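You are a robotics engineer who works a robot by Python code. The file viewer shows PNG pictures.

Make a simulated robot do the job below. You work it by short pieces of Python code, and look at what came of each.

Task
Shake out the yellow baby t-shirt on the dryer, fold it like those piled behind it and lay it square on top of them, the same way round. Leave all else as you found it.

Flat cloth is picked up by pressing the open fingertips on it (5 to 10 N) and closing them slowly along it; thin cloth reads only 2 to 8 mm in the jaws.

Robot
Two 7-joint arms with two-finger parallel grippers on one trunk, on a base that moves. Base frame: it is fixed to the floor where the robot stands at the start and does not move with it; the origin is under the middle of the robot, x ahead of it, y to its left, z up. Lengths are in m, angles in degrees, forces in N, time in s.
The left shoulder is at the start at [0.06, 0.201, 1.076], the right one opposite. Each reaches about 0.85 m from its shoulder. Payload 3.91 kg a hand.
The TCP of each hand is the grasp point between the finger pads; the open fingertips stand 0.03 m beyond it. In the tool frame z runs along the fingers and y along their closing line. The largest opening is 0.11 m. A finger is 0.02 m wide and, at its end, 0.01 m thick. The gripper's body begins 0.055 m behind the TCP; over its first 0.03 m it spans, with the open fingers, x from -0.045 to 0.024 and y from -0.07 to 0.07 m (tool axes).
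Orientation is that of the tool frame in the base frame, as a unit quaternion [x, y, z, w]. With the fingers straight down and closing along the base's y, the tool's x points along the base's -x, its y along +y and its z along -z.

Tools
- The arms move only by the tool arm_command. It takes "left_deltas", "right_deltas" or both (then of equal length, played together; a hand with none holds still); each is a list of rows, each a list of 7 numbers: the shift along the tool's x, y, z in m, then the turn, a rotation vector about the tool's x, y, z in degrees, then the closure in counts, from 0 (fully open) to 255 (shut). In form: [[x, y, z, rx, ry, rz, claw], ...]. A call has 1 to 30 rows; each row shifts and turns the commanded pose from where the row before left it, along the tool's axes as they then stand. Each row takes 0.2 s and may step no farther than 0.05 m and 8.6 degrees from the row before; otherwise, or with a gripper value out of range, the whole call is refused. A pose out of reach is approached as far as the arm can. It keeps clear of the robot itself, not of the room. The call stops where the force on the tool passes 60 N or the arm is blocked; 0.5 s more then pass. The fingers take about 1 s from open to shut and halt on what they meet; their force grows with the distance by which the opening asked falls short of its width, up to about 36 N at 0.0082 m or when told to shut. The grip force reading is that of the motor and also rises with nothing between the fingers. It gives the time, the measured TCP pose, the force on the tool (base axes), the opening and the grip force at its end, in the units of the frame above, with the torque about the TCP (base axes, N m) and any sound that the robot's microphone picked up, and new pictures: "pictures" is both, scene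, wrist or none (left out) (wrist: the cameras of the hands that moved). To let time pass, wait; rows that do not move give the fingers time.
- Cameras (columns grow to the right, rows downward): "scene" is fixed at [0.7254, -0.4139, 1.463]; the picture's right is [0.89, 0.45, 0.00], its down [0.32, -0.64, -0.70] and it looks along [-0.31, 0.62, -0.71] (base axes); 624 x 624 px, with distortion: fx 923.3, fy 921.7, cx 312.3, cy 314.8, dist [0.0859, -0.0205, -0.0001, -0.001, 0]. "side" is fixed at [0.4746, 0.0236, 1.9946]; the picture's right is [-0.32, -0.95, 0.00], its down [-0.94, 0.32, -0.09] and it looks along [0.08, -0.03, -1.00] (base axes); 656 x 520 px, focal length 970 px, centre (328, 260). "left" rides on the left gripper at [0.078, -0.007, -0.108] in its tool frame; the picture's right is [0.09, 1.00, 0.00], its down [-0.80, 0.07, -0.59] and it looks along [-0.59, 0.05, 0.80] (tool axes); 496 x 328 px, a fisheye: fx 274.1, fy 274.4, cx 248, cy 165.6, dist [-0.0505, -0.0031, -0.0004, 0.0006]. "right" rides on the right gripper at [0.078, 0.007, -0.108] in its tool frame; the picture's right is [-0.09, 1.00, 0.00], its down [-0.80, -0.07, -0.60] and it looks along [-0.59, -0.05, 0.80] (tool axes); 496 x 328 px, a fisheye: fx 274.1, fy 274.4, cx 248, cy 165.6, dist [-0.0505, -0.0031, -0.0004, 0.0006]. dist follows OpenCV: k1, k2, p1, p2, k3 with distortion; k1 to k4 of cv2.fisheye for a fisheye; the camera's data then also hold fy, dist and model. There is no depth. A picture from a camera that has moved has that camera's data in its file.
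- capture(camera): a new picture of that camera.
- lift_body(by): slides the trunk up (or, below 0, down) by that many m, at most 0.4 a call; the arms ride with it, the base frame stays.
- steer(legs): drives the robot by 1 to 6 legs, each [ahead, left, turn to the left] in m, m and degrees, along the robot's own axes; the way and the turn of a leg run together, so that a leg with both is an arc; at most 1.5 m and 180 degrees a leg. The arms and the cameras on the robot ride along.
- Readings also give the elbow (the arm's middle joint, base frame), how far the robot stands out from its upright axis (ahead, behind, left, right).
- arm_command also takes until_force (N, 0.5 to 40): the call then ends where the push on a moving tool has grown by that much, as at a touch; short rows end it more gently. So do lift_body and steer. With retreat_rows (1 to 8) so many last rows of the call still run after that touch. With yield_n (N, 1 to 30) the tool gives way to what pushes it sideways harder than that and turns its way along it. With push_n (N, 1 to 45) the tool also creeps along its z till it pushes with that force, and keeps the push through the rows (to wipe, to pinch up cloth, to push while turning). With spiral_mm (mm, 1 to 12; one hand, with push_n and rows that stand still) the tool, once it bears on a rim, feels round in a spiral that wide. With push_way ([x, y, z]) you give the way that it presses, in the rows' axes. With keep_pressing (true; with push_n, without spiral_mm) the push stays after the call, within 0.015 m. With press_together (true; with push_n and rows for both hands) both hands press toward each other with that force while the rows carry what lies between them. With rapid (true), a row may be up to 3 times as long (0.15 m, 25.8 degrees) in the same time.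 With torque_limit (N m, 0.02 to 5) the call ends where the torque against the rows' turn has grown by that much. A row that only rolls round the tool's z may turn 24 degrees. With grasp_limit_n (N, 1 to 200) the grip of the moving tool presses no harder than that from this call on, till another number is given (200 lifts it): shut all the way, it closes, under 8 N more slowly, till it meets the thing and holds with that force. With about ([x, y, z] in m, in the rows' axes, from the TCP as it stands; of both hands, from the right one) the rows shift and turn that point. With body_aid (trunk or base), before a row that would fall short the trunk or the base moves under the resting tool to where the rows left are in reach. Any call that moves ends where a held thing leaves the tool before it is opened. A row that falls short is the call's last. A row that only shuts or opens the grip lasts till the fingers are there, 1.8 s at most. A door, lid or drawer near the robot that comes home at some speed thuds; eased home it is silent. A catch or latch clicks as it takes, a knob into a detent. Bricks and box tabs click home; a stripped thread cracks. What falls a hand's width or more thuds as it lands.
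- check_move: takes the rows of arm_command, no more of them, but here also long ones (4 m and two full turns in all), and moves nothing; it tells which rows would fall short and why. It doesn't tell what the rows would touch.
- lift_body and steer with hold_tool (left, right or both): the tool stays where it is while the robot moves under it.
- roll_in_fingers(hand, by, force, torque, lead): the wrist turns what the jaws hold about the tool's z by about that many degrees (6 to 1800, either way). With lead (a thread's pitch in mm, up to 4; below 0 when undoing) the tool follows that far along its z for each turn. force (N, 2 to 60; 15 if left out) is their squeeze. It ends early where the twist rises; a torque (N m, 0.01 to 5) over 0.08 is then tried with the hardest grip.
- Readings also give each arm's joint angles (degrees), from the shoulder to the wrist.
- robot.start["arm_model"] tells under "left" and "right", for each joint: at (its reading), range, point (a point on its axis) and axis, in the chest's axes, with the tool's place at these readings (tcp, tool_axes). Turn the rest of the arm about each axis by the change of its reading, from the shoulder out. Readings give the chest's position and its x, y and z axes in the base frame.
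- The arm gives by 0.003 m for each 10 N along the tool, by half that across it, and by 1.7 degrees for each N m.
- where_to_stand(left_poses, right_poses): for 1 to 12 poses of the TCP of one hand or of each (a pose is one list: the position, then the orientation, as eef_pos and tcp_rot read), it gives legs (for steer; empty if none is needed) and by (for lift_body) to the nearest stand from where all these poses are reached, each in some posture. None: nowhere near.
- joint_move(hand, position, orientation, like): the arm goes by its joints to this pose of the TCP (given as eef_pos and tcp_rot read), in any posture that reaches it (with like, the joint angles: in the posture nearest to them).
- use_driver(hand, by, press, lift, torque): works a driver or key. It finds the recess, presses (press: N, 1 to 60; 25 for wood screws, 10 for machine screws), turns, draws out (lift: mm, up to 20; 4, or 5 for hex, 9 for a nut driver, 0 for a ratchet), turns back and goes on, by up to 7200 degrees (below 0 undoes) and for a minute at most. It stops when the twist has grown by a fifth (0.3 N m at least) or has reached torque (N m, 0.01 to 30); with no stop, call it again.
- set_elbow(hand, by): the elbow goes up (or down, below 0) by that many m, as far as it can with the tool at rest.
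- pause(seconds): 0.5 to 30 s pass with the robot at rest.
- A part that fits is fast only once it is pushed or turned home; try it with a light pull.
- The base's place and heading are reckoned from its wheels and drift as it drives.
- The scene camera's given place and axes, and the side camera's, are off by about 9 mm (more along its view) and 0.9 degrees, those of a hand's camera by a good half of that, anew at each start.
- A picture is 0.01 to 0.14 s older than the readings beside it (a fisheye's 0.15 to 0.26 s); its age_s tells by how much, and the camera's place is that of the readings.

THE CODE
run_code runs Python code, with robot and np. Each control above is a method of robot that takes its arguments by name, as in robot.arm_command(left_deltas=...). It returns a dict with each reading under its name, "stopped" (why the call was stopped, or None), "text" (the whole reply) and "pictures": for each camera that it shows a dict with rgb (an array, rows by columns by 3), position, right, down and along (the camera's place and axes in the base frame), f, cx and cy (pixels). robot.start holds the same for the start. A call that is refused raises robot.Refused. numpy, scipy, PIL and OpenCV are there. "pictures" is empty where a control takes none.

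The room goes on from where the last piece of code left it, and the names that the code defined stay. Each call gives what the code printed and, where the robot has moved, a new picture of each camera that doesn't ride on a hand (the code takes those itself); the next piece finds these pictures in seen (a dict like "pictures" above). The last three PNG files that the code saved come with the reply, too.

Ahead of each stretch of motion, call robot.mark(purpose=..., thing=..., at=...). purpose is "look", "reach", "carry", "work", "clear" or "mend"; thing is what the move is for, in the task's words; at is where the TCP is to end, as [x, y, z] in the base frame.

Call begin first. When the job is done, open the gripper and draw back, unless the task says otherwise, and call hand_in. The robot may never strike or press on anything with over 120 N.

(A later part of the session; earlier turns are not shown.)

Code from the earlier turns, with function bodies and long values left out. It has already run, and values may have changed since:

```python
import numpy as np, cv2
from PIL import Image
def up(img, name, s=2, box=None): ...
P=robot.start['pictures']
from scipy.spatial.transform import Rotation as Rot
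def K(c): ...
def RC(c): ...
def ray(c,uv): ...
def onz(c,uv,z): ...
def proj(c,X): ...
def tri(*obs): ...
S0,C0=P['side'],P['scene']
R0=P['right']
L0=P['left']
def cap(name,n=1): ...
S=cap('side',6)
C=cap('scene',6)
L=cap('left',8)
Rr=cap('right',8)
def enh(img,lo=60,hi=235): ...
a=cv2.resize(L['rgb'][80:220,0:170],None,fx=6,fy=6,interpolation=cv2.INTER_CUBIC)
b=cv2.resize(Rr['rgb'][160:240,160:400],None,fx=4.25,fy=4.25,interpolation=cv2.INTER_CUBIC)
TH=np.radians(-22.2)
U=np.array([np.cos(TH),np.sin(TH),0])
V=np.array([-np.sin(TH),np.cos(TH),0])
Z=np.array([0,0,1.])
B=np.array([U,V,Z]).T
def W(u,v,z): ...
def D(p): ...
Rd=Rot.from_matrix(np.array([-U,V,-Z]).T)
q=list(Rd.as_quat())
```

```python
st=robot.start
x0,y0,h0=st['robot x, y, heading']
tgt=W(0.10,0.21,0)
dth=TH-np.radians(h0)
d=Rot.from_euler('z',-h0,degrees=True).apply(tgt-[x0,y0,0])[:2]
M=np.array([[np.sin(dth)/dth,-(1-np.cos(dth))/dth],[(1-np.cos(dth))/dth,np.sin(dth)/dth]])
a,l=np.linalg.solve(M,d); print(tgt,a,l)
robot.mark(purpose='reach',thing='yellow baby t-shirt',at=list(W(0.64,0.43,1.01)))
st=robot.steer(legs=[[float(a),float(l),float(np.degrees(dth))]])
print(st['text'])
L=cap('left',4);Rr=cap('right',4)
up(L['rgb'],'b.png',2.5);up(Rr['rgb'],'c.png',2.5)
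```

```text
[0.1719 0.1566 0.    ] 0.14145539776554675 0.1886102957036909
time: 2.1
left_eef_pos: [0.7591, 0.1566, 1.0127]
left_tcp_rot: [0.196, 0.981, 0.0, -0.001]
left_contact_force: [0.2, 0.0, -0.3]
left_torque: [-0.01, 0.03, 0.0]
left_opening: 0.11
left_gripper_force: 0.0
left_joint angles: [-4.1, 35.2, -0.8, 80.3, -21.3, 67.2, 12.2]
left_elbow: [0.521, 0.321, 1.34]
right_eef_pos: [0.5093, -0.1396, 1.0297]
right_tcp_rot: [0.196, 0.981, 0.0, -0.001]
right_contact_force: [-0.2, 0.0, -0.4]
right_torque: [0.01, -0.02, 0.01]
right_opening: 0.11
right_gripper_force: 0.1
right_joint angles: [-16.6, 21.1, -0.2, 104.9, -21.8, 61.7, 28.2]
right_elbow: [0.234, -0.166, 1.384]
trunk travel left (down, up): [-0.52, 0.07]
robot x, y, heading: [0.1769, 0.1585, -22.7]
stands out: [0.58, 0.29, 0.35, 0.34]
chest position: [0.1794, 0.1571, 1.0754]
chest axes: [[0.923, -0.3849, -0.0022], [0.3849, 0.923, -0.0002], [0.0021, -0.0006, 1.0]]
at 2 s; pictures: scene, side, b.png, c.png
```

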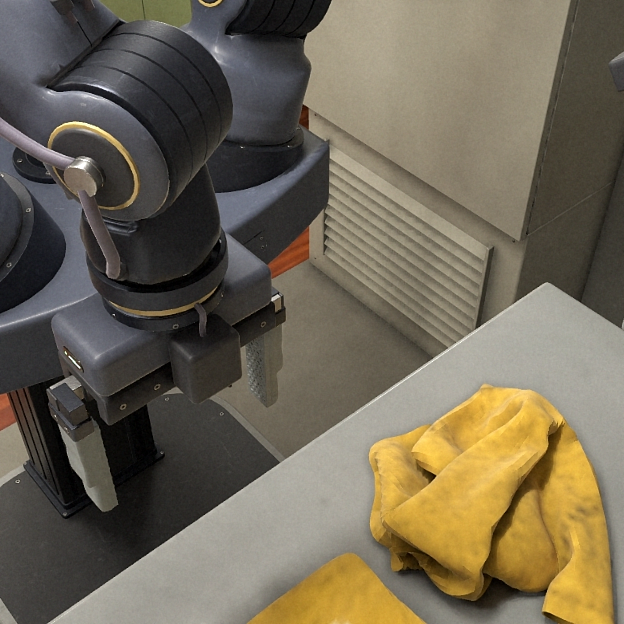

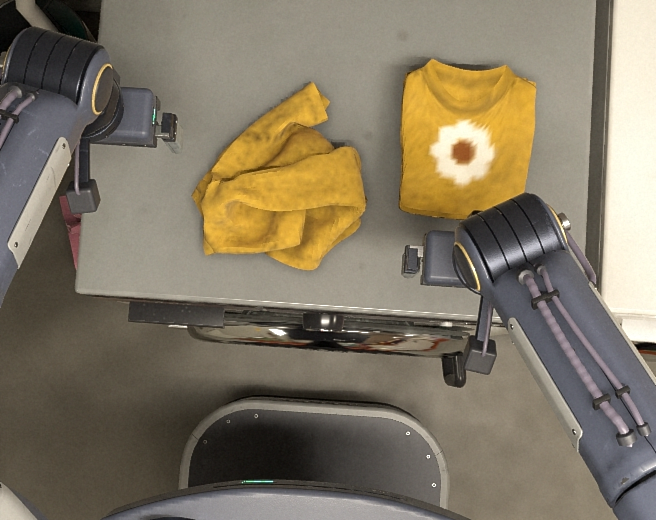

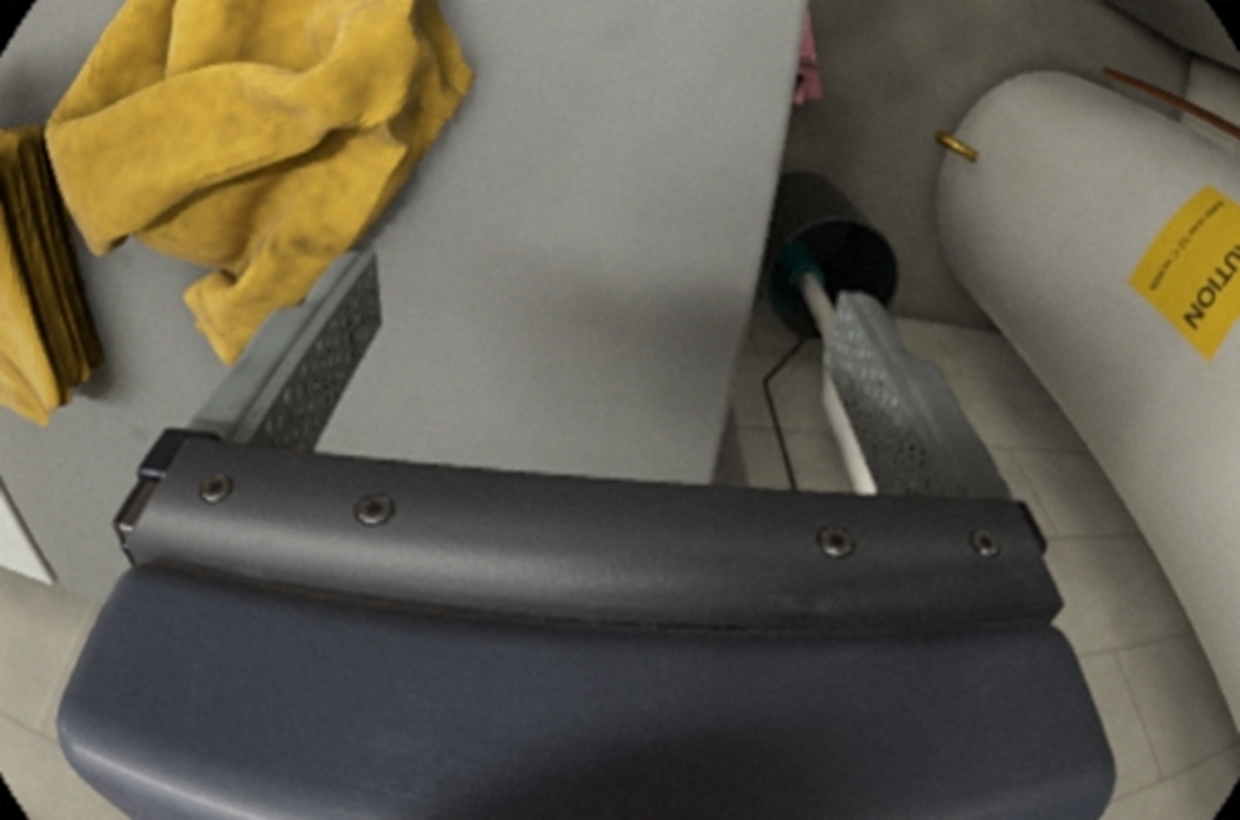

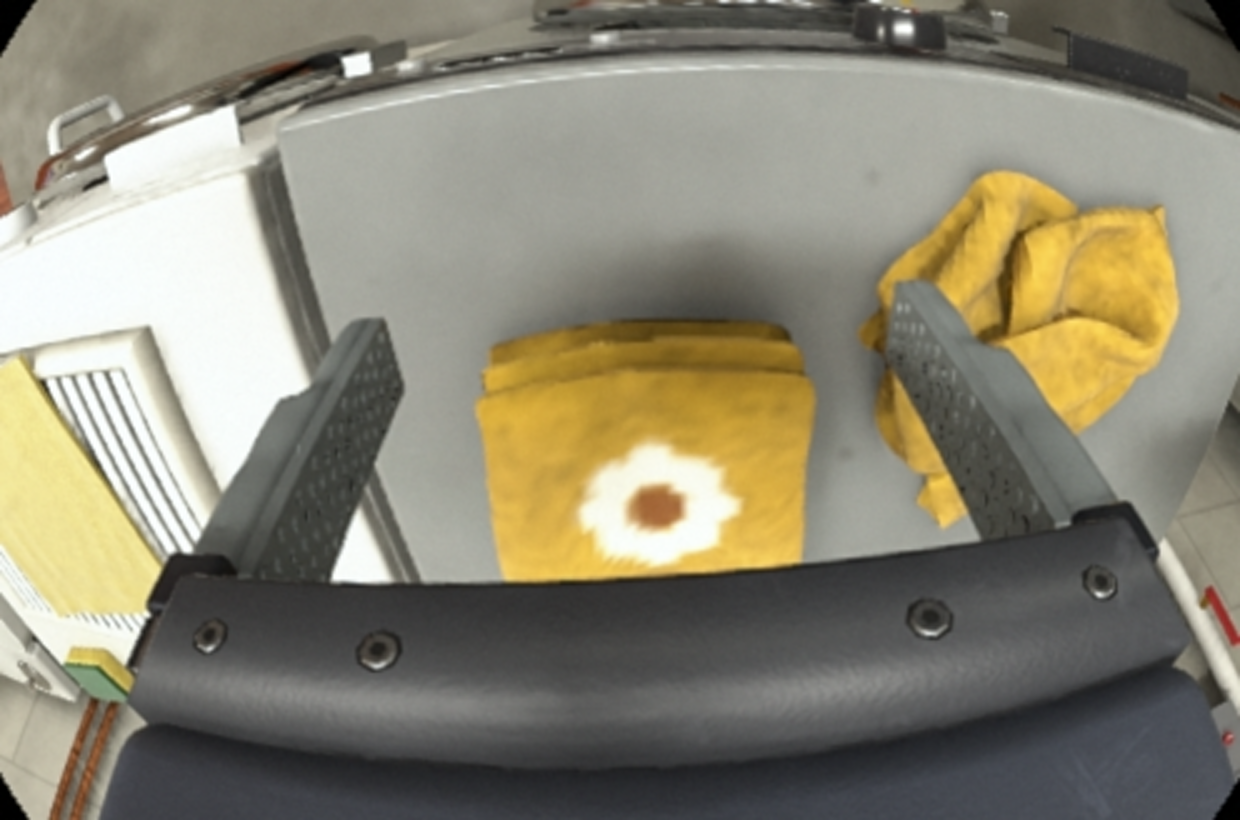

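```python
st1=st; S1=cap('side',4); C1=cap('scene',4); L1=L; R1=Rr
def pose(s,h): return np.array(s[h+'_eef_pos']),Rot.from_quat(s[h+'_tcp_rot'])
def tipbox(s,h,sg):
    p,r=pose(s,h);o=s[h+'_opening']/2
    return p+r.apply([[0.01,sg*o,0.03],[-0.01,sg*o,0.03],[-0.01,sg*(o+0.01),0.03],[0.01,sg*(o+0.01),0.03]])
def tile(c,pts,hw=24,s=8):
    uv=proj(c,pts);m=np.round(uv.mean(0)).astype(int)
    pad=cv2.copyMakeBorder(c['rgb'],100,100,100,100,cv2.BORDER_CONSTANT)
    x0,y0=m[0]-hw,m[1]-hw
    im=cv2.resize(pad[y0+100:y0+100+2*hw,x0+100:x0+100+2*hw],None,fx=s,fy=s,interpolation=cv2.INTER_CUBIC)
    cv2.polylines(im,[np.round((uv-[x0,y0]+0.5)*s).astype(np.int32)],True,(255,0,0),1)
    cv2.putText(im,f'{x0},{y0}',(4,16),0,0.6,(0,255,255),2)
    return im
s0=robot.start
T=[tile(C0,tipbox(s0,'left',-1)),tile(C0,tipbox(s0,'left',1)),tile(C0,tipbox(s0,'right',1)),
   tile(C1,tipbox(st1,'right',-1)),tile(C1,tipbox(st1,'right',1)),tile(S1,tipbox(st1,'left',-1)),
   tile(L1,tipbox(st1,'left',-1)),tile(L1,tipbox(st1,'left',1)),tile(S0,tipbox(s0,'left',-1)),
   tile(R1,tipbox(st1,'right',-1)),tile(R1,tipbox(st1,'right',1)),tile(S1,tipbox(st1,'right',1))]
Image.fromarray(np.vstack([np.hstack(T[i*3:i*3+3]) for i in range(4)])).save('a.png')
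up(L1['rgb'],'b.png',6,(0,0,200,180));up(R1['rgb'],'c.png',6,(320,50,496,220))
```

```text
at 2 s; pictures: a.png, b.png, c.png
```

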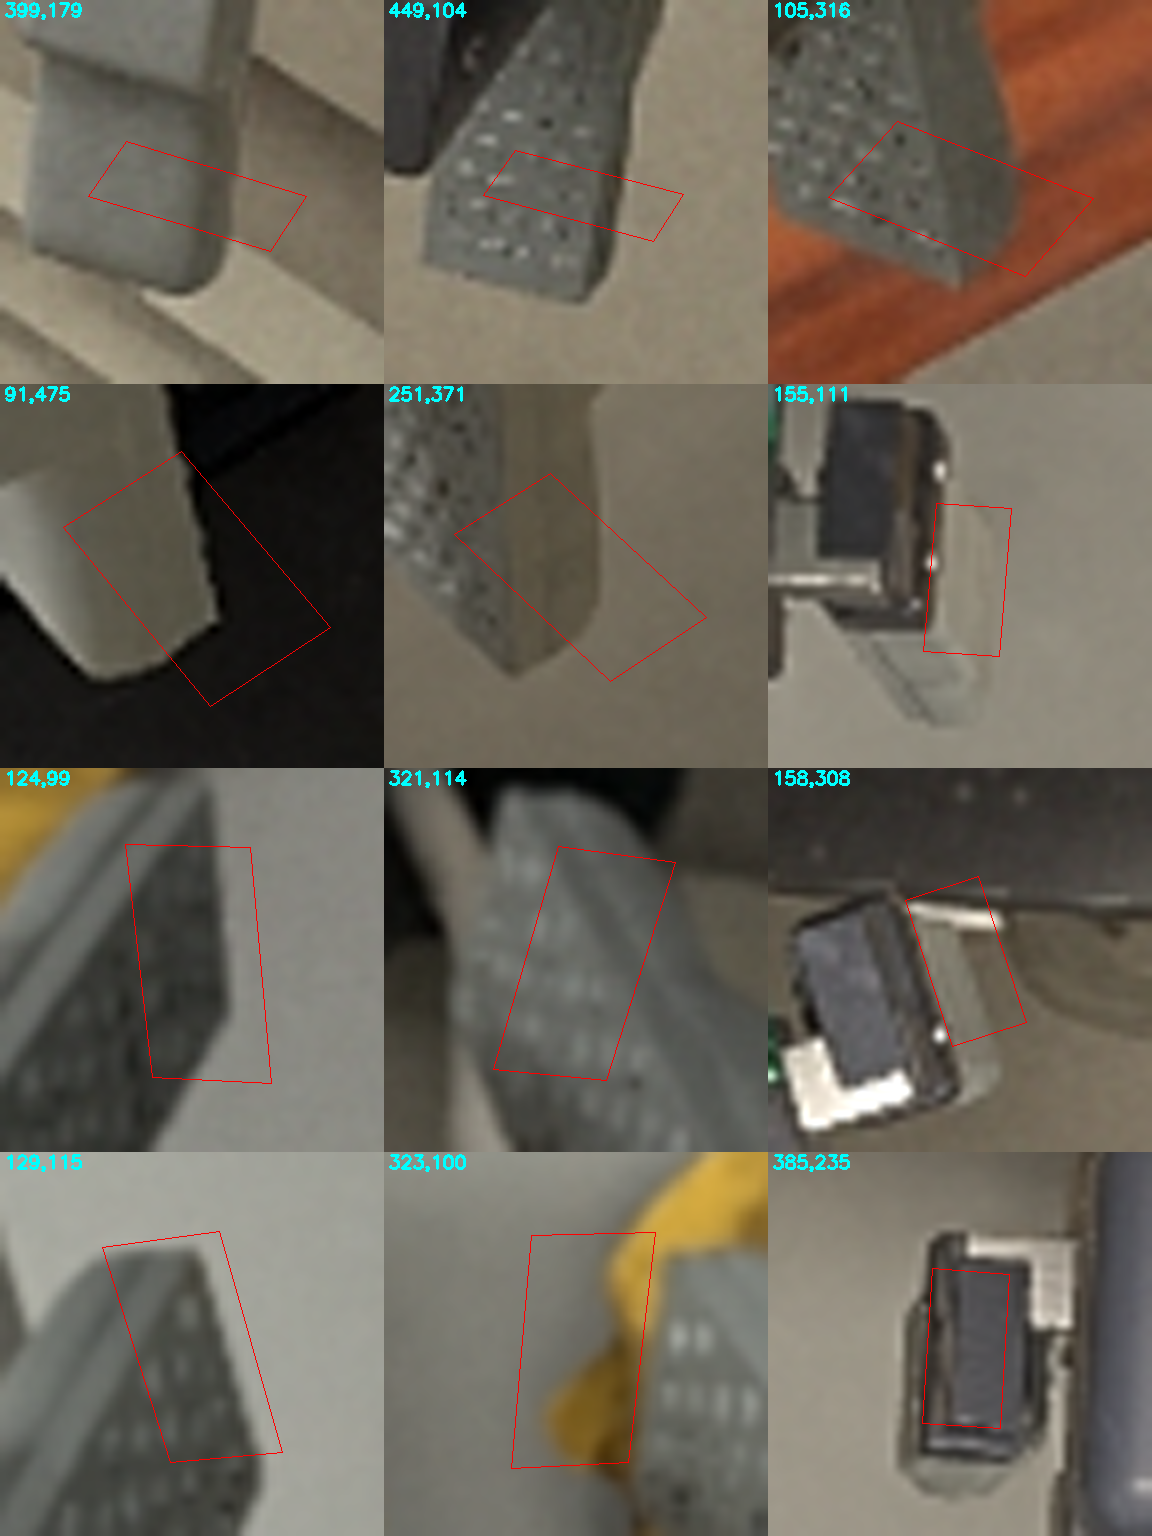

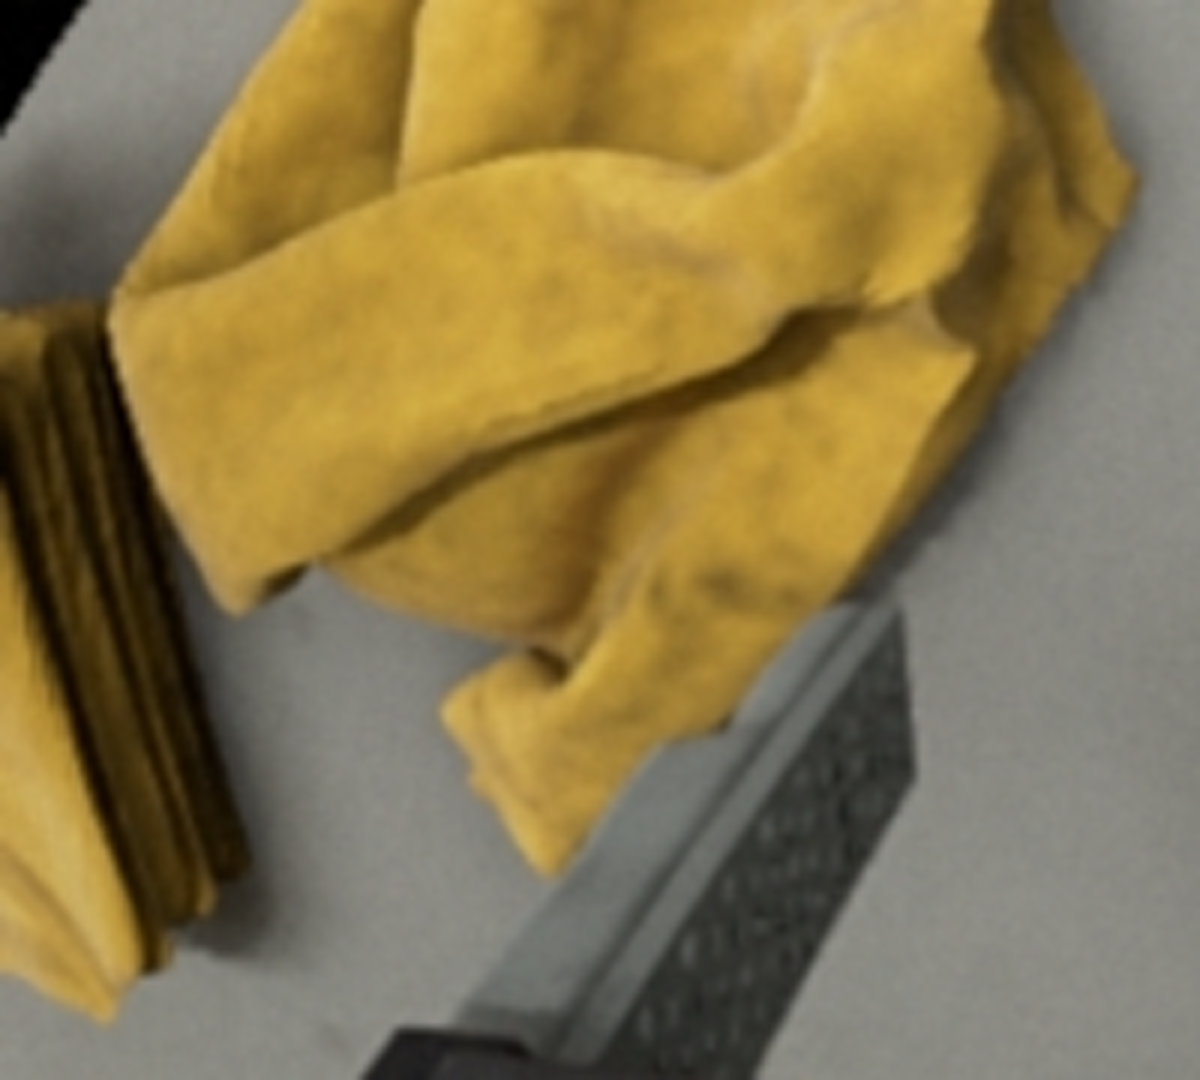

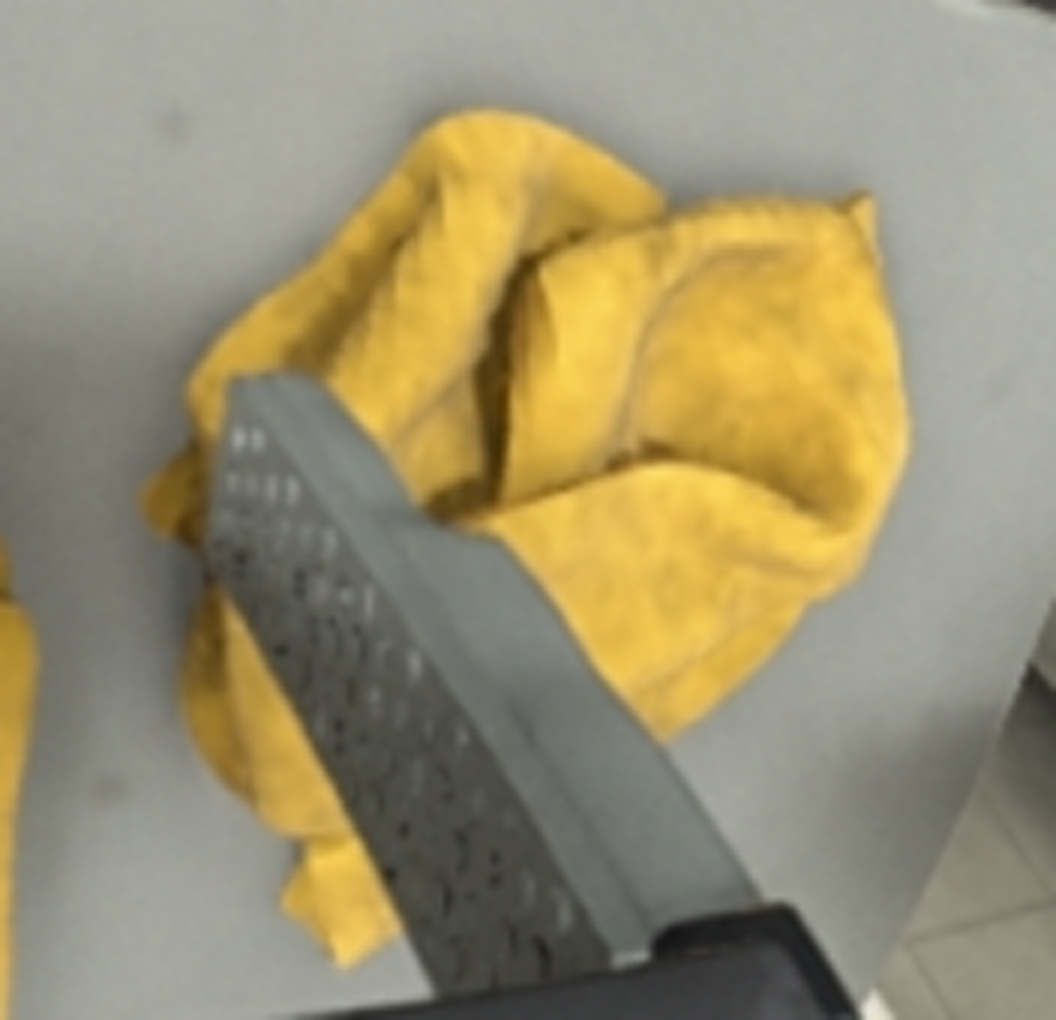

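```python
from scipy.optimize import least_squares
NAMES=['side','scene','left','right']
def corr(c,x):
    R=RC(c); u_,_,vt=np.linalg.svd(R); R=u_@vt
    R2=R@Rot.from_rotvec(x[3:]).as_matrix()
    d=dict(c); d['position']=np.array(c['position'])+R@x[:3]; d['right'],d['down'],d['along']=R2.T
    return d
def drift(X,x): return Rot.from_euler('z',x[2]).apply(X)+[x[0],x[1],0]
def driftc(c,x):
    d=dict(c); d['position']=drift(c['position'],x)
    for k in('right','down','along'): d[k]=Rot.from_euler('z',x[2]).apply(c[k])
    return d
cams={'S':(S0,0,0),'C':(C0,1,0),'L0':(L0,2,1),'R0':(R0,3,1),'L1':(L1,2,0),'R1':(R1,3,0)}
f25=lambda a,b:(a/2.5-0.3,b/2.5-0.3)
l6=lambda a,b:(a/6-0.42,b/6-0.42)
r6=lambda a,b:(320+a/6-0.42,50+b/6-0.42)
feat=[{'S':(75.5,292),'C':(547,282.5),'L0':f25(713,358),'R0':f25(1188,456)},
 {'R0':f25(353,170),'R1':f25(281,127)},
 {'S':(462.5,151.5),'R1':f25(657,507)},
 {'S':(205,254.7),'C':(484.5,383.5),'R1':r6(872,193)},
 {'S':(312.5,82),'L1':l6(553,878),'R1':r6(345,968)},
 {'S':(191.2,195.6),'L1':l6(1140,180)},
 {'S':(361,266),'R1':r6(175,122)},
 {'S':(368,135),'R1':r6(108,785),'L1':l6(300,620)},
 {'S':(432,58.5),'L1':l6(108,1023)},
 {'S':(327.3,119),'C':(542,611),'L1':l6(440,712)},
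 {'S':(329.6,101.5),'R1':r6(280,905)},
 {'S':(299.7,244),'C':(411.7,451.8),'R1':r6(540,262)},
 {'S':(211.6,170),'L1':l6(975,355)},
]
known=[('C',tipbox(s0,'left',1)[0],1,(453.5,136.0),1),('C',tipbox(s0,'left',1)[1],1,(473.4,141.3),1),
 ('C',tipbox(s0,'right',1)[0],1,(105.4,342.1),1),('C',tipbox(s0,'right',1)[1],1,(128.5,351.4),1),
 ('C',tipbox(st1,'right',1)[1],0,(266.6,407.1),1),('C',tipbox(st1,'right',-1)[1],0,(118.3,504.0),1),
 ('L1',tipbox(st1,'left',-1)[0],0,(149.8,100.6),1),('L1',tipbox(st1,'left',-1)[1],0,(152.5,129.4),1),
 ('L1',tipbox(st1,'left',1)[0],0,(335.4,116.3),1),('L1',tipbox(st1,'left',1)[1],0,(328.5,142.5),1),
 ('R1',tipbox(st1,'right',-1)[0],0,(153.5,126.8),1),('R1',tipbox(st1,'right',-1)[1],0,(161.6,155.5),1),
 ('R1',tipbox(st1,'right',1)[0],0,(358.2,112.5),1),('R1',tipbox(st1,'right',1)[1],0,(354,140.8),1),
 ('S',tipbox(st1,'left',-1)[0],0,proj(S0,tipbox(st1,'left',-1)[0])+[-1,8.5],0.4),
 ('S',tipbox(s0,'left',-1)[0],1,proj(S0,tipbox(s0,'left',-1)[0])+[-3,8.5],0.4)]
X0=np.array([tri(*[(cams[k][0],np.array(uv)) for k,uv in f.items()])[0] for f in feat])
sig=np.r_[[.007,.007,.015,.011,.011,.011]*2,[.004,.004,.009,.007,.007,.007]*2,[.005,.005,.008]]
planar=[0,1,6,7]; ZT_prior=None
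def res(x,show=False):
    cs={}
    for k,(c,i,dr) in cams.items():
        cc=corr(c,x[6*i:6*i+6]); cs[k]=driftc(cc,x[24:27]) if dr else cc
    X=x[28:].reshape(-1,3); r=[x[:27]/sig]
    for j,f in enumerate(feat):
        for k,uv in f.items():
            e=proj(cs[k],X[j])-uv; r.append(e/0.8)
            if show: print(j,k,e.round(1),D(X[j]))
    for k,p,dr,uv,w in known:
        e=proj(cs[k],drift(p,x[24:27]) if dr else p)-uv; r.append(e*w/1.2)
        if show: print(k,e.round(1))
    r.append((X[planar,2]-x[27])/0.002)
    if ZT_prior: r.append([(x[27]-ZT_prior)/0.0005])
    return np.concatenate(r)
sol=least_squares(res,np.r_[np.zeros(27),0.85,X0.ravel()],loss='soft_l1',x_scale=0.01)
res(sol.x,True); print(sol.x[:24].reshape(4,6),sol.x[24:28])
CAL={n:sol.x[6*i:6*i+6] for i,n in enumerate(NAMES)}
```

```text
0 S [0.1 0.1] [0.4897 0.5047 0.8408]
0 C [-0.6  0.5] [0.4897 0.5047 0.8408]
0 L0 [0.4 1.3] [0.4897 0.5047 0.8408]
0 R0 [1.1 0.6] [0.4897 0.5047 0.8408]
1 R0 [0.3 0.3] [ 0.4864 -0.0919  0.8415]
1 R1 [-0.5 -0.1] [ 0.4864 -0.0919  0.8415]
2 S [ 0.2 -0. ] [0.6707 0.0623 0.9016]
2 R1 [ 0.2 -0.1] [0.6707 0.0623 0.9016]
3 S [0.2 0.1] [0.5416 0.3533 0.8504]
3 C [ 0.2 -0.2] [0.5416 0.3533 0.8504]
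3 R1 [-0.3 -0.1] [0.5416 0.3533 0.8504]
4 S [-0.3 -0.2] [0.7542 0.2391 0.8589]
4 L1 [-0.3 -0.1] [0.7542 0.2391 0.8589]
4 R1 [-0.2 -0.2] [0.7542 0.2391 0.8589]
5 S [ 0.  -0.4] [0.6117 0.3747 0.8497]
5 L1 [ 0.  -0.4] [0.6117 0.3747 0.8497]
6 S [-0.3 -0.2] [0.5395 0.1696 0.8431]
6 R1 [-0.3 -0.2] [0.5395 0.1696 0.8431]
7 S [0.3 0.2] [0.6969 0.1688 0.8436]
7 R1 [ 0.  -0.2] [0.6969 0.1688 0.8436]
7 L1 [0.5 0.3] [0.6969 0.1688 0.8436]
8 S [0.1 0.3] [0.7778 0.1016 0.8978]
8 L1 [0.3 0.4] [0.7778 0.1016 0.8978]
9 S [-0.  -0.3] [0.7105 0.2187 0.8594]
9 C [0.3 0. ] [0.7105 0.2187 0.8594]
9 L1 [-0.5 -1.5] [0.7105 0.2187 0.8594]
10 S [ 0.1 -0. ] [0.7328 0.2171 0.8542]
10 R1 [ 0.1 -0.1] [0.7328 0.2171 0.8542]
11 S [-0.5  0. ] [0.5588 0.243  0.8658]
11 C [-0.5  0.2] [0.5588 0.243  0.8658]
11 R1 [0.1 0.4] [0.5588 0.243  0.8658]
12 S [0.  0.3] [0.6398 0.3504 0.866 ]
12 L1 [0.  0.2] [0.6398 0.3504 0.866 ]
C [-0.1 -1.4]
C [ 0.8 -1. ]
C [0.1 0. ]
C [1.2 0.5]
C [-1.6  0.9]
C [ 0.3 -0.8]
L1 [ 0.2 -0.1]
L1 [0.1 0.4]
L1 [ 0.1 -1.3]
L1 [-0.7  0.3]
R1 [-0.1 -0.9]
R1 [0.6 0.7]
R1 [-0.4 -1.6]
R1 [-0.2  1.7]
S [-0.2  1.6]
S [ 1.  -0.3]
[[ 0.     -0.0009  0.008   0.0095 -0.0004  0.0052]
 [ 0.0078  0.003  -0.0087  0.0069  0.0022 -0.0019]
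 [ 0.0025  0.0027 -0.0016 -0.0154  0.0072 -0.0004]
 [-0.005  -0.0035  0.0157 -0.0013  0.0053 -0.0005]] [ 0.0033  0.0022 -0.0034  0.8422]
at 2 s; pictures: none, as the robot has not moved
```

```python
from scipy.interpolate import PchipInterpolator
from scipy.spatial.transform import Slerp
ZT=0.842
def cam(name,n=3): return corr(cap(name,n),CAL[name])
def ori(yaw=0,tilt=0,roll=0):
    # yaw about up; tilt>0 leans the fingers ahead (tool -x); roll>0 leans them toward tool +y
    return Rot.from_euler('z',yaw,degrees=True)*Rd*Rot.from_euler('y',-tilt,degrees=True)*Rot.from_euler('x',-roll,degrees=True)
def cnt(w): return float(np.clip(255*(1-w/0.11),0,255))
G={'left':0.,'right':0.}
def tcp(tip,r): return W(*tip)-r.apply([0,0,0.03])
def tipD(h,s=None):
    p,r=pose(s or st,h); return D(p+r.apply([0,0,0.03]))
def poses(h,wps,n,ease=0.6):
    # wps: (fingertip uvz, rotation, closure, [time fraction])
    p0,r0=pose(st,h)
    Pp=np.array([tipD(h)]+[w[0] for w in wps],float); Rs=[r0]+[w[1] for w in wps]; gs=[G[h]]+[w[2] for w in wps]
    if len(wps[0])>3: t=np.r_[0,[w[3] for w in wps]]
    else:
        d=np.array([max(np.linalg.norm(Pp[i+1]-Pp[i]),(Rs[i].inv()*Rs[i+1]).magnitude()*0.3,1e-3) for i in range(len(wps))])
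        t=np.r_[0,np.cumsum(d)]/d.sum()
    s=np.arange(1,n+1)/n; s=(1-ease)*s+ease*(3*s*s-2*s**3); s=np.clip(s,0,1); t[-1]=1
    Q=PchipInterpolator(t,Pp)(s); RR=Slerp(t,Rot.concatenate(Rs))(s); gg=np.interp(s,t,gs)
    return [(tcp(Q[i],RR[i]),RR[i],gg[i]) for i in range(n)]
def torows(h,ps):
    p,r=pose(st,h); rows=[]
    for q,rq,g in ps:
        rows.append([float(x) for x in np.r_[r.inv().apply(q-p),np.degrees((r.inv()*rq).as_rotvec()),round(g)]]); p,r=q,rq
    return rows
def plan(left=None,right=None,n=None,vmax=0.04,ease=0.6):
    ws={h:w for h,w in(('left',left),('right',right)) if w}
    for m in ([n] if n else range(2,31)):
        rows={h+'_deltas':torows(h,poses(h,w,m,ease)) for h,w in ws.items()}
        A=np.vstack(list(rows.values()))
        if np.linalg.norm(A[:,:3],axis=1).max()<=vmax and np.linalg.norm(A[:,3:6],axis=1).max()<=8.4: break
    return rows
def rep(s=None):
    s=s or st
    print('t',s['time'],'stopped',s['stopped'])
    for h in('left','right'):
        print(h,'tip',tipD(h,s),'open',s[h+'_opening'],'grip',s[h+'_gripper_force'],'F',D(s[h+'_contact_force']).round(1),'q',s[h+'_joint angles'],'elb',D(s[h+'_elbow']).round(2))
    ex=[l for l in s['text'].split('\n') if not l.startswith(('time','left_','right_','trunk','robot x','stands','chest'))]
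    if ex: print(ex)
def run(rows,**kw):
    global st
    st=robot.arm_command(**rows,**kw)
    for h in('left','right'):
        if h+'_deltas' in rows: G[h]=rows[h+'_deltas'][-1][6]
    rep(); return st
def chk(rows): print(len(list(rows.values())[0]),'rows:',robot.check_move(**rows)['text'])
def mark(purpose,tip,thing='yellow baby t-shirt'): robot.mark(purpose=purpose,thing=thing,at=[float(x) for x in W(*tip)+[0,0,0.03]])
def top(c,name,z=None,ur=(0.44,0.88),vr=(-0.05,0.54),k=2200,marks=(),e=False):
    z=ZT+0.005 if z is None else z
    us=ur[1]-np.arange(int((ur[1]-ur[0])*k))/k; vs=vr[1]-np.arange(int((vr[1]-vr[0])*k))/k
    uu,vv=np.meshgrid(us[::8],vs[::8],indexing='ij')
    m=proj(c,np.stack([uu,vv,np.full_like(uu,z)],-1).reshape(-1,3)@B.T).reshape(uu.shape+(2,)).astype(np.float32)
    gy,gx=np.meshgrid(np.arange(len(us))/8,np.arange(len(vs))/8,indexing='ij')
    from scipy.ndimage import map_coordinates
    mx=map_coordinates(m[...,0],[gy,gx],order=1,mode='nearest').astype(np.float32);my=map_coordinates(m[...,1],[gy,gx],order=1,mode='nearest').astype(np.float32)
    im=cv2.remap(enh(c['rgb']) if e else c['rgb'],mx,my,cv2.INTER_CUBIC)
    for u in np.arange(np.ceil(ur[0]*20),ur[1]*20)/20:
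        y=int((ur[1]-u)*k); cv2.putText(im,f'{u:.2f}',(2,y+5),0,0.55,(0,0,255),2)
        for v in np.arange(np.ceil(vr[0]*20),vr[1]*20)/20:
            x=int((vr[1]-v)*k); cv2.drawMarker(im,(x,y),(0,0,255),0,9,1)
    for v in np.arange(np.ceil(vr[0]*20),vr[1]*20)/20: cv2.putText(im,f'{v:.2f}',(int((vr[1]-v)*k)-20,16),0,0.55,(0,0,255),2)
    for u,v in marks: cv2.circle(im,(int((vr[1]-v)*k),int((ur[1]-u)*k)),6,(255,0,0),2)
    Image.fromarray(im).save(name); return im
Sc=cam('side',4); top(Sc,'a.png',z=0.86)
print(D(onz(Sc,[(76,292),(488,317),(585,290),(595,0),(101,0)],ZT)))
print('pile',D(onz(Sc,[(400,207),(523,212),(536,85),(406,74),(432,59),(506,65),(462,151)],0.90)))
print(D(ori(0,20).apply([0,0,1])),D(ori(0,0,20).apply([0,0,1])))
rep()
```

```text
[[ 0.4898  0.5039  0.842 ]
 [ 0.4874  0.0166  0.842 ]
 [ 0.5256 -0.0966  0.842 ]
 [ 0.8799 -0.0981  0.842 ]
 [ 0.8466  0.5023  0.842 ]]
pile [[ 0.6033  0.1303  0.9   ]
 [ 0.6053 -0.0089  0.9   ]
 [ 0.753  -0.0184  0.9   ]
 [ 0.7576  0.1309  0.9   ]
 [ 0.7769  0.1019  0.9   ]
 [ 0.7745  0.0168  0.9   ]
 [ 0.6715  0.063   0.9   ]]
[ 0.342  -0.     -0.9397] [ 0.      0.342  -0.9397]
t 2.1 stopped None
left tip [0.6436 0.4318 0.9827] open 0.11 grip 0.0 F [ 0.2  0.1 -0.3] q [-4.1, 35.2, -0.8, 80.3, -21.3, 67.2, 12.2] elb [0.36 0.49 1.34]
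right tip [0.5242 0.0632 0.9997] open 0.11 grip 0.1 F [-0.2 -0.1 -0.4] q [-16.6, 21.1, -0.2, 104.9, -21.8, 61.7, 28.2] elb [ 0.28 -0.07  1.38]
at 2 s; pictures: a.png
```

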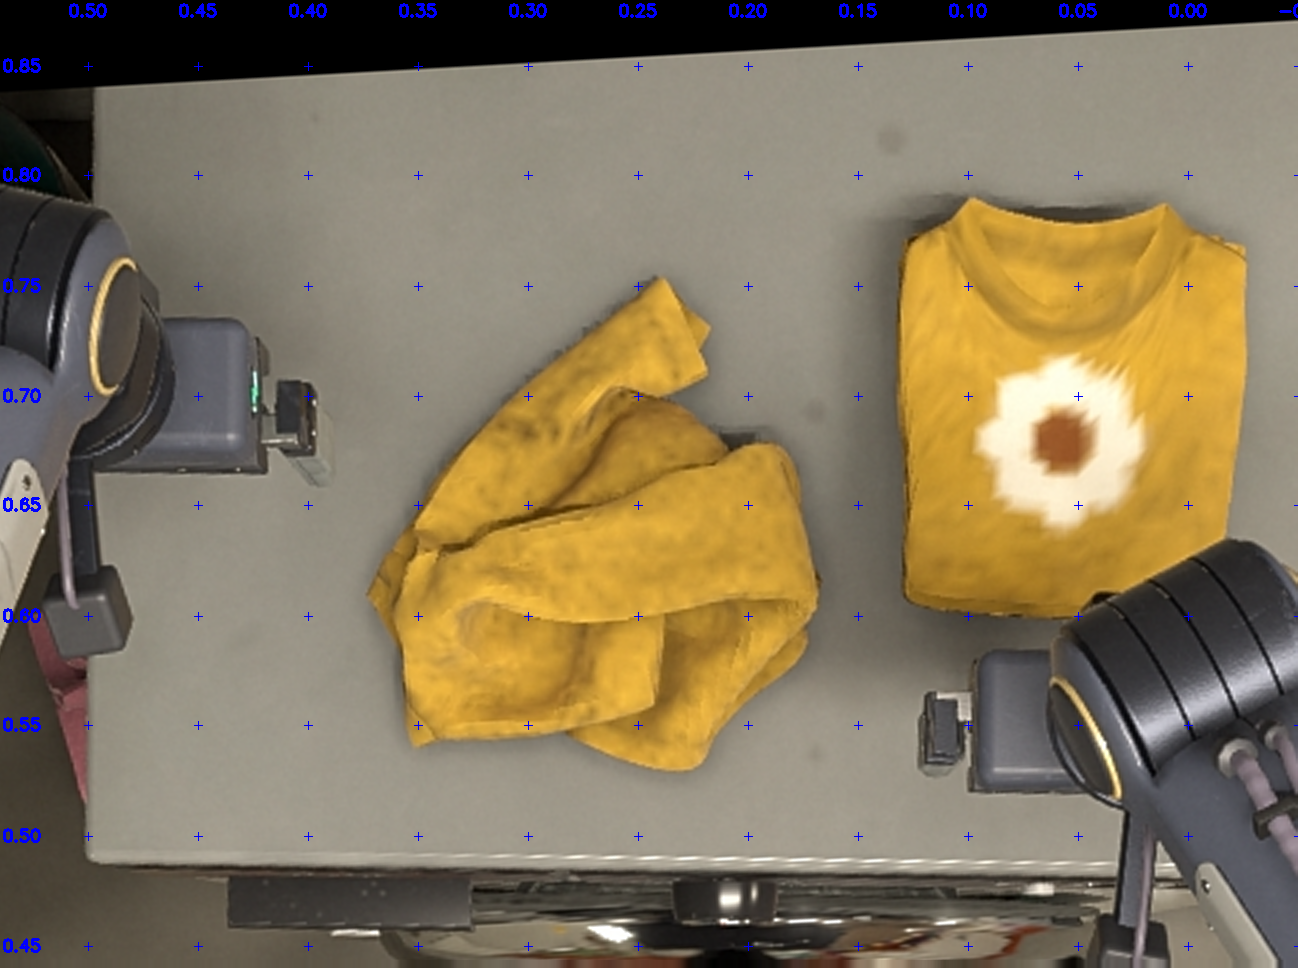

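```python
rows=plan(left=[((0.553,0.345,0.915),ori(-41),cnt(0.06))],right=[((0.65,0.17,0.985),ori(16,3),cnt(0.075)),((0.733,0.237,0.915),ori(28,5),cnt(0.055))])
chk(rows)
mark('reach',(0.733,0.237,0.85))
run(rows)
L=cam('left',4);Rr=cam('right',4)
up(L['rgb'],'b.png',2.5);up(Rr['rgb'],'c.png',2.5)
```

```text
9 rows: every row is in reach
t 4.9 stopped None
left tip [0.5527 0.3451 0.9154] open 0.06 grip 0.1 F [-0.1 -0.   0.1] q [-8.1, 33.8, 6.5, 104.6, -30.6, 51.0, -5.4] elb [0.35 0.48 1.35]
right tip [0.7326 0.2369 0.9164] open 0.055 grip 0.1 F [-0.3 -0.6  0. ] q [-20.4, 67.5, 6.5, 47.9, -25.5, 69.5, 3.8] elb [0.46 0.07 1.23]
["left joints allow a turn about the tool's z of: [190.0, -250.0]", "right joints allow a turn about the tool's z of: [190.0, -180.0]"]
at 5 s; pictures: scene, side, b.png, c.png
```

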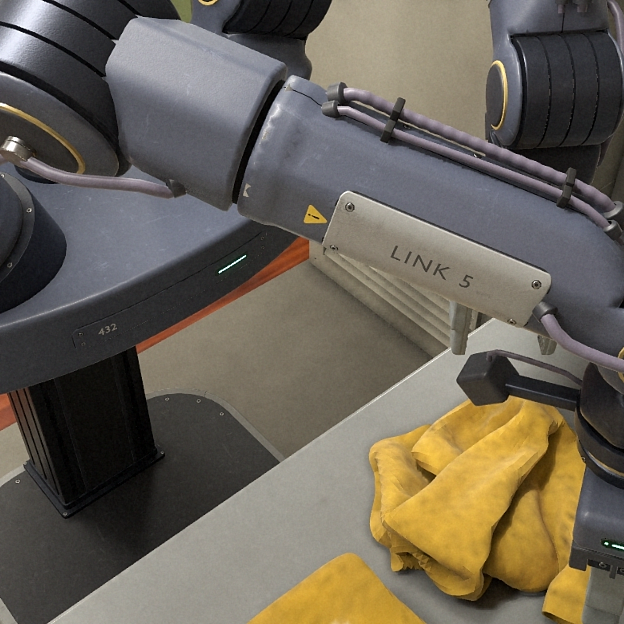

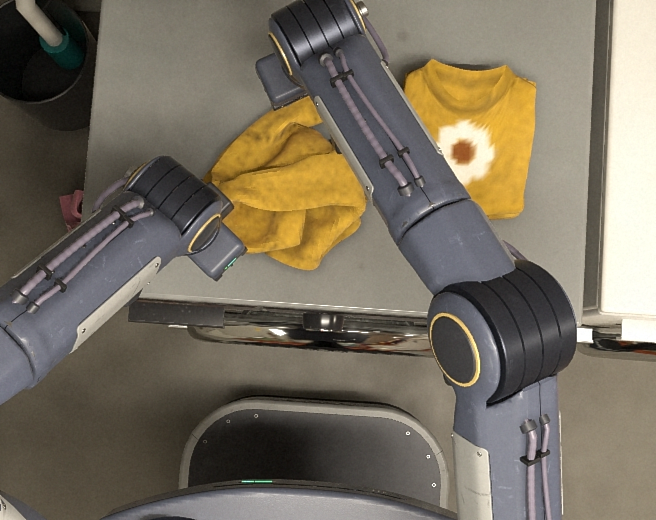

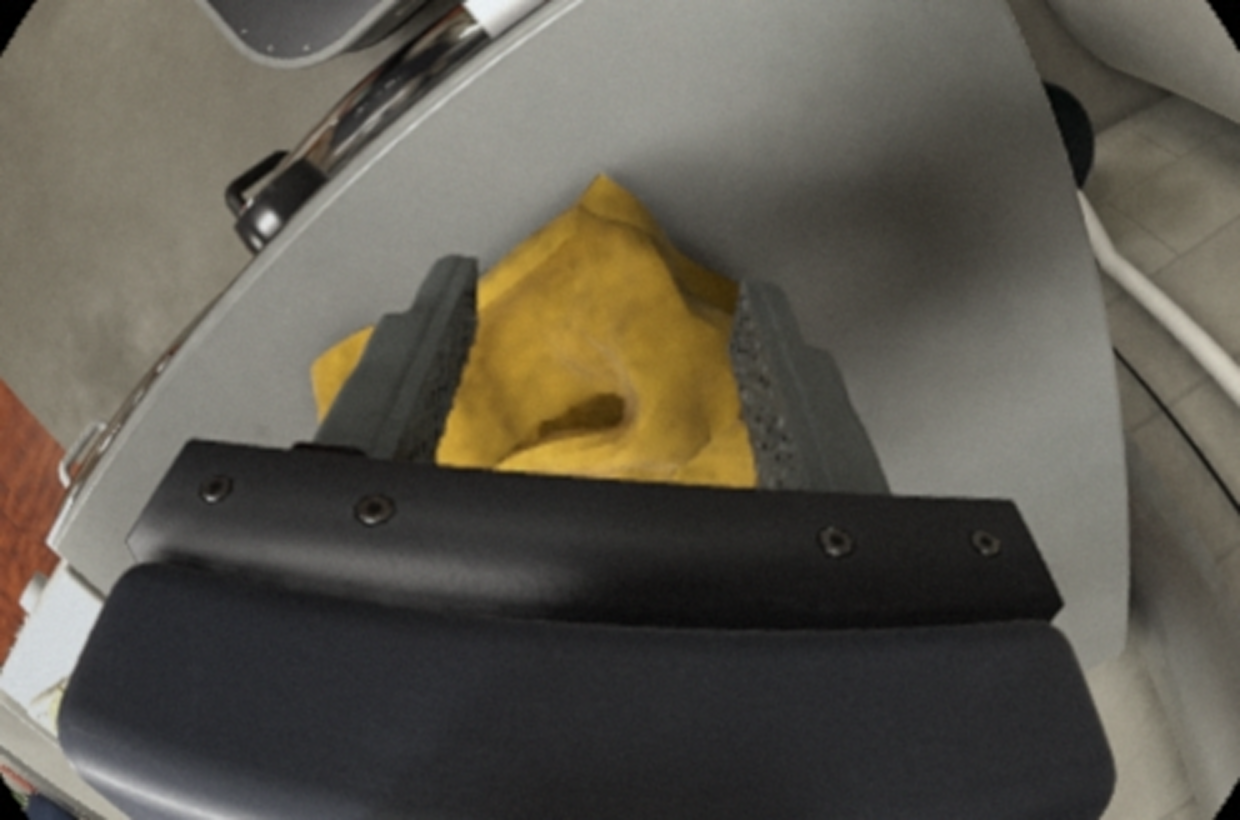

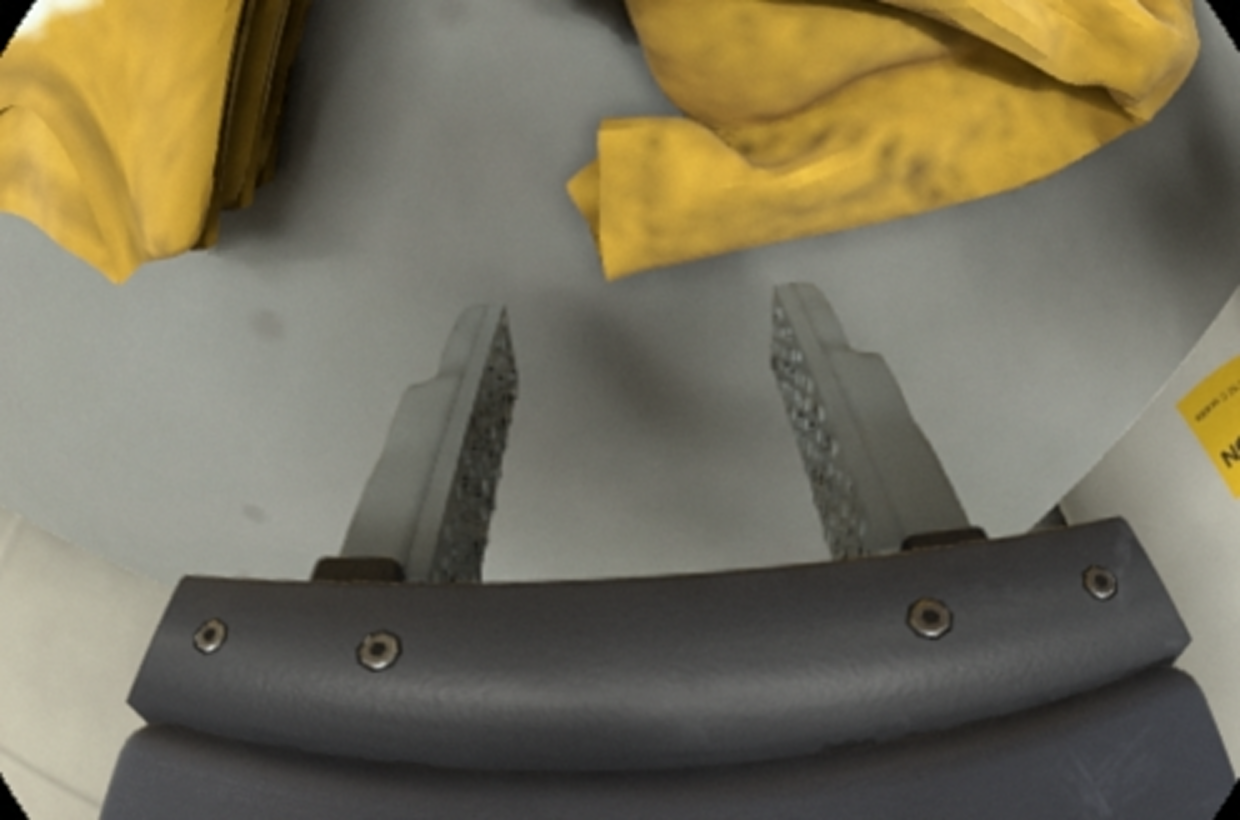

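```python
L=cam('left',10);Rr=cam('right',10)
def enh2(img,lo=70,hi=200):
    g=img[...,:2].astype(float).mean(-1); g=cv2.GaussianBlur(g,(0,0),0.5); g=g+1.2*(g-cv2.GaussianBlur(g,(0,0),2))
    return np.dstack([(np.clip((g-lo)/(hi-lo),0,1)*255).astype(np.uint8)]*3)
up(enh2(L['rgb'],50,170),'b.png',6,(150,55,330,200));up(enh2(Rr['rgb'],100,200),'c.png',4.5,(210,0,496,130))
up(Rr['rgb'],'a.png',7,(0,0,140,130))
print(tri((Sc,np.array([205,254.7])),(L,np.array(f25(603,174)))), D(tri((Sc,np.array([205,254.7])),(L,np.array(f25(603,174))))[0]))
print(D(tri((Sc,np.array([312.5,82])),(Rr,np.array(f25(608,281))))[0]),tri((Sc,np.array([312.5,82])),(Rr,np.array(f25(608,281))))[1])
```

```text
(array([0.6344, 0.1222, 0.8559]), [array([-0. , -0.1]), array([-0.1, -0. ])]) [0.5412 0.3528 0.8559]
[0.754  0.2383 0.8602] [array([ 0.3, -0.2]), array([ 0.6, -0.2])]
at 5 s; pictures: b.png, c.png, a.png
```

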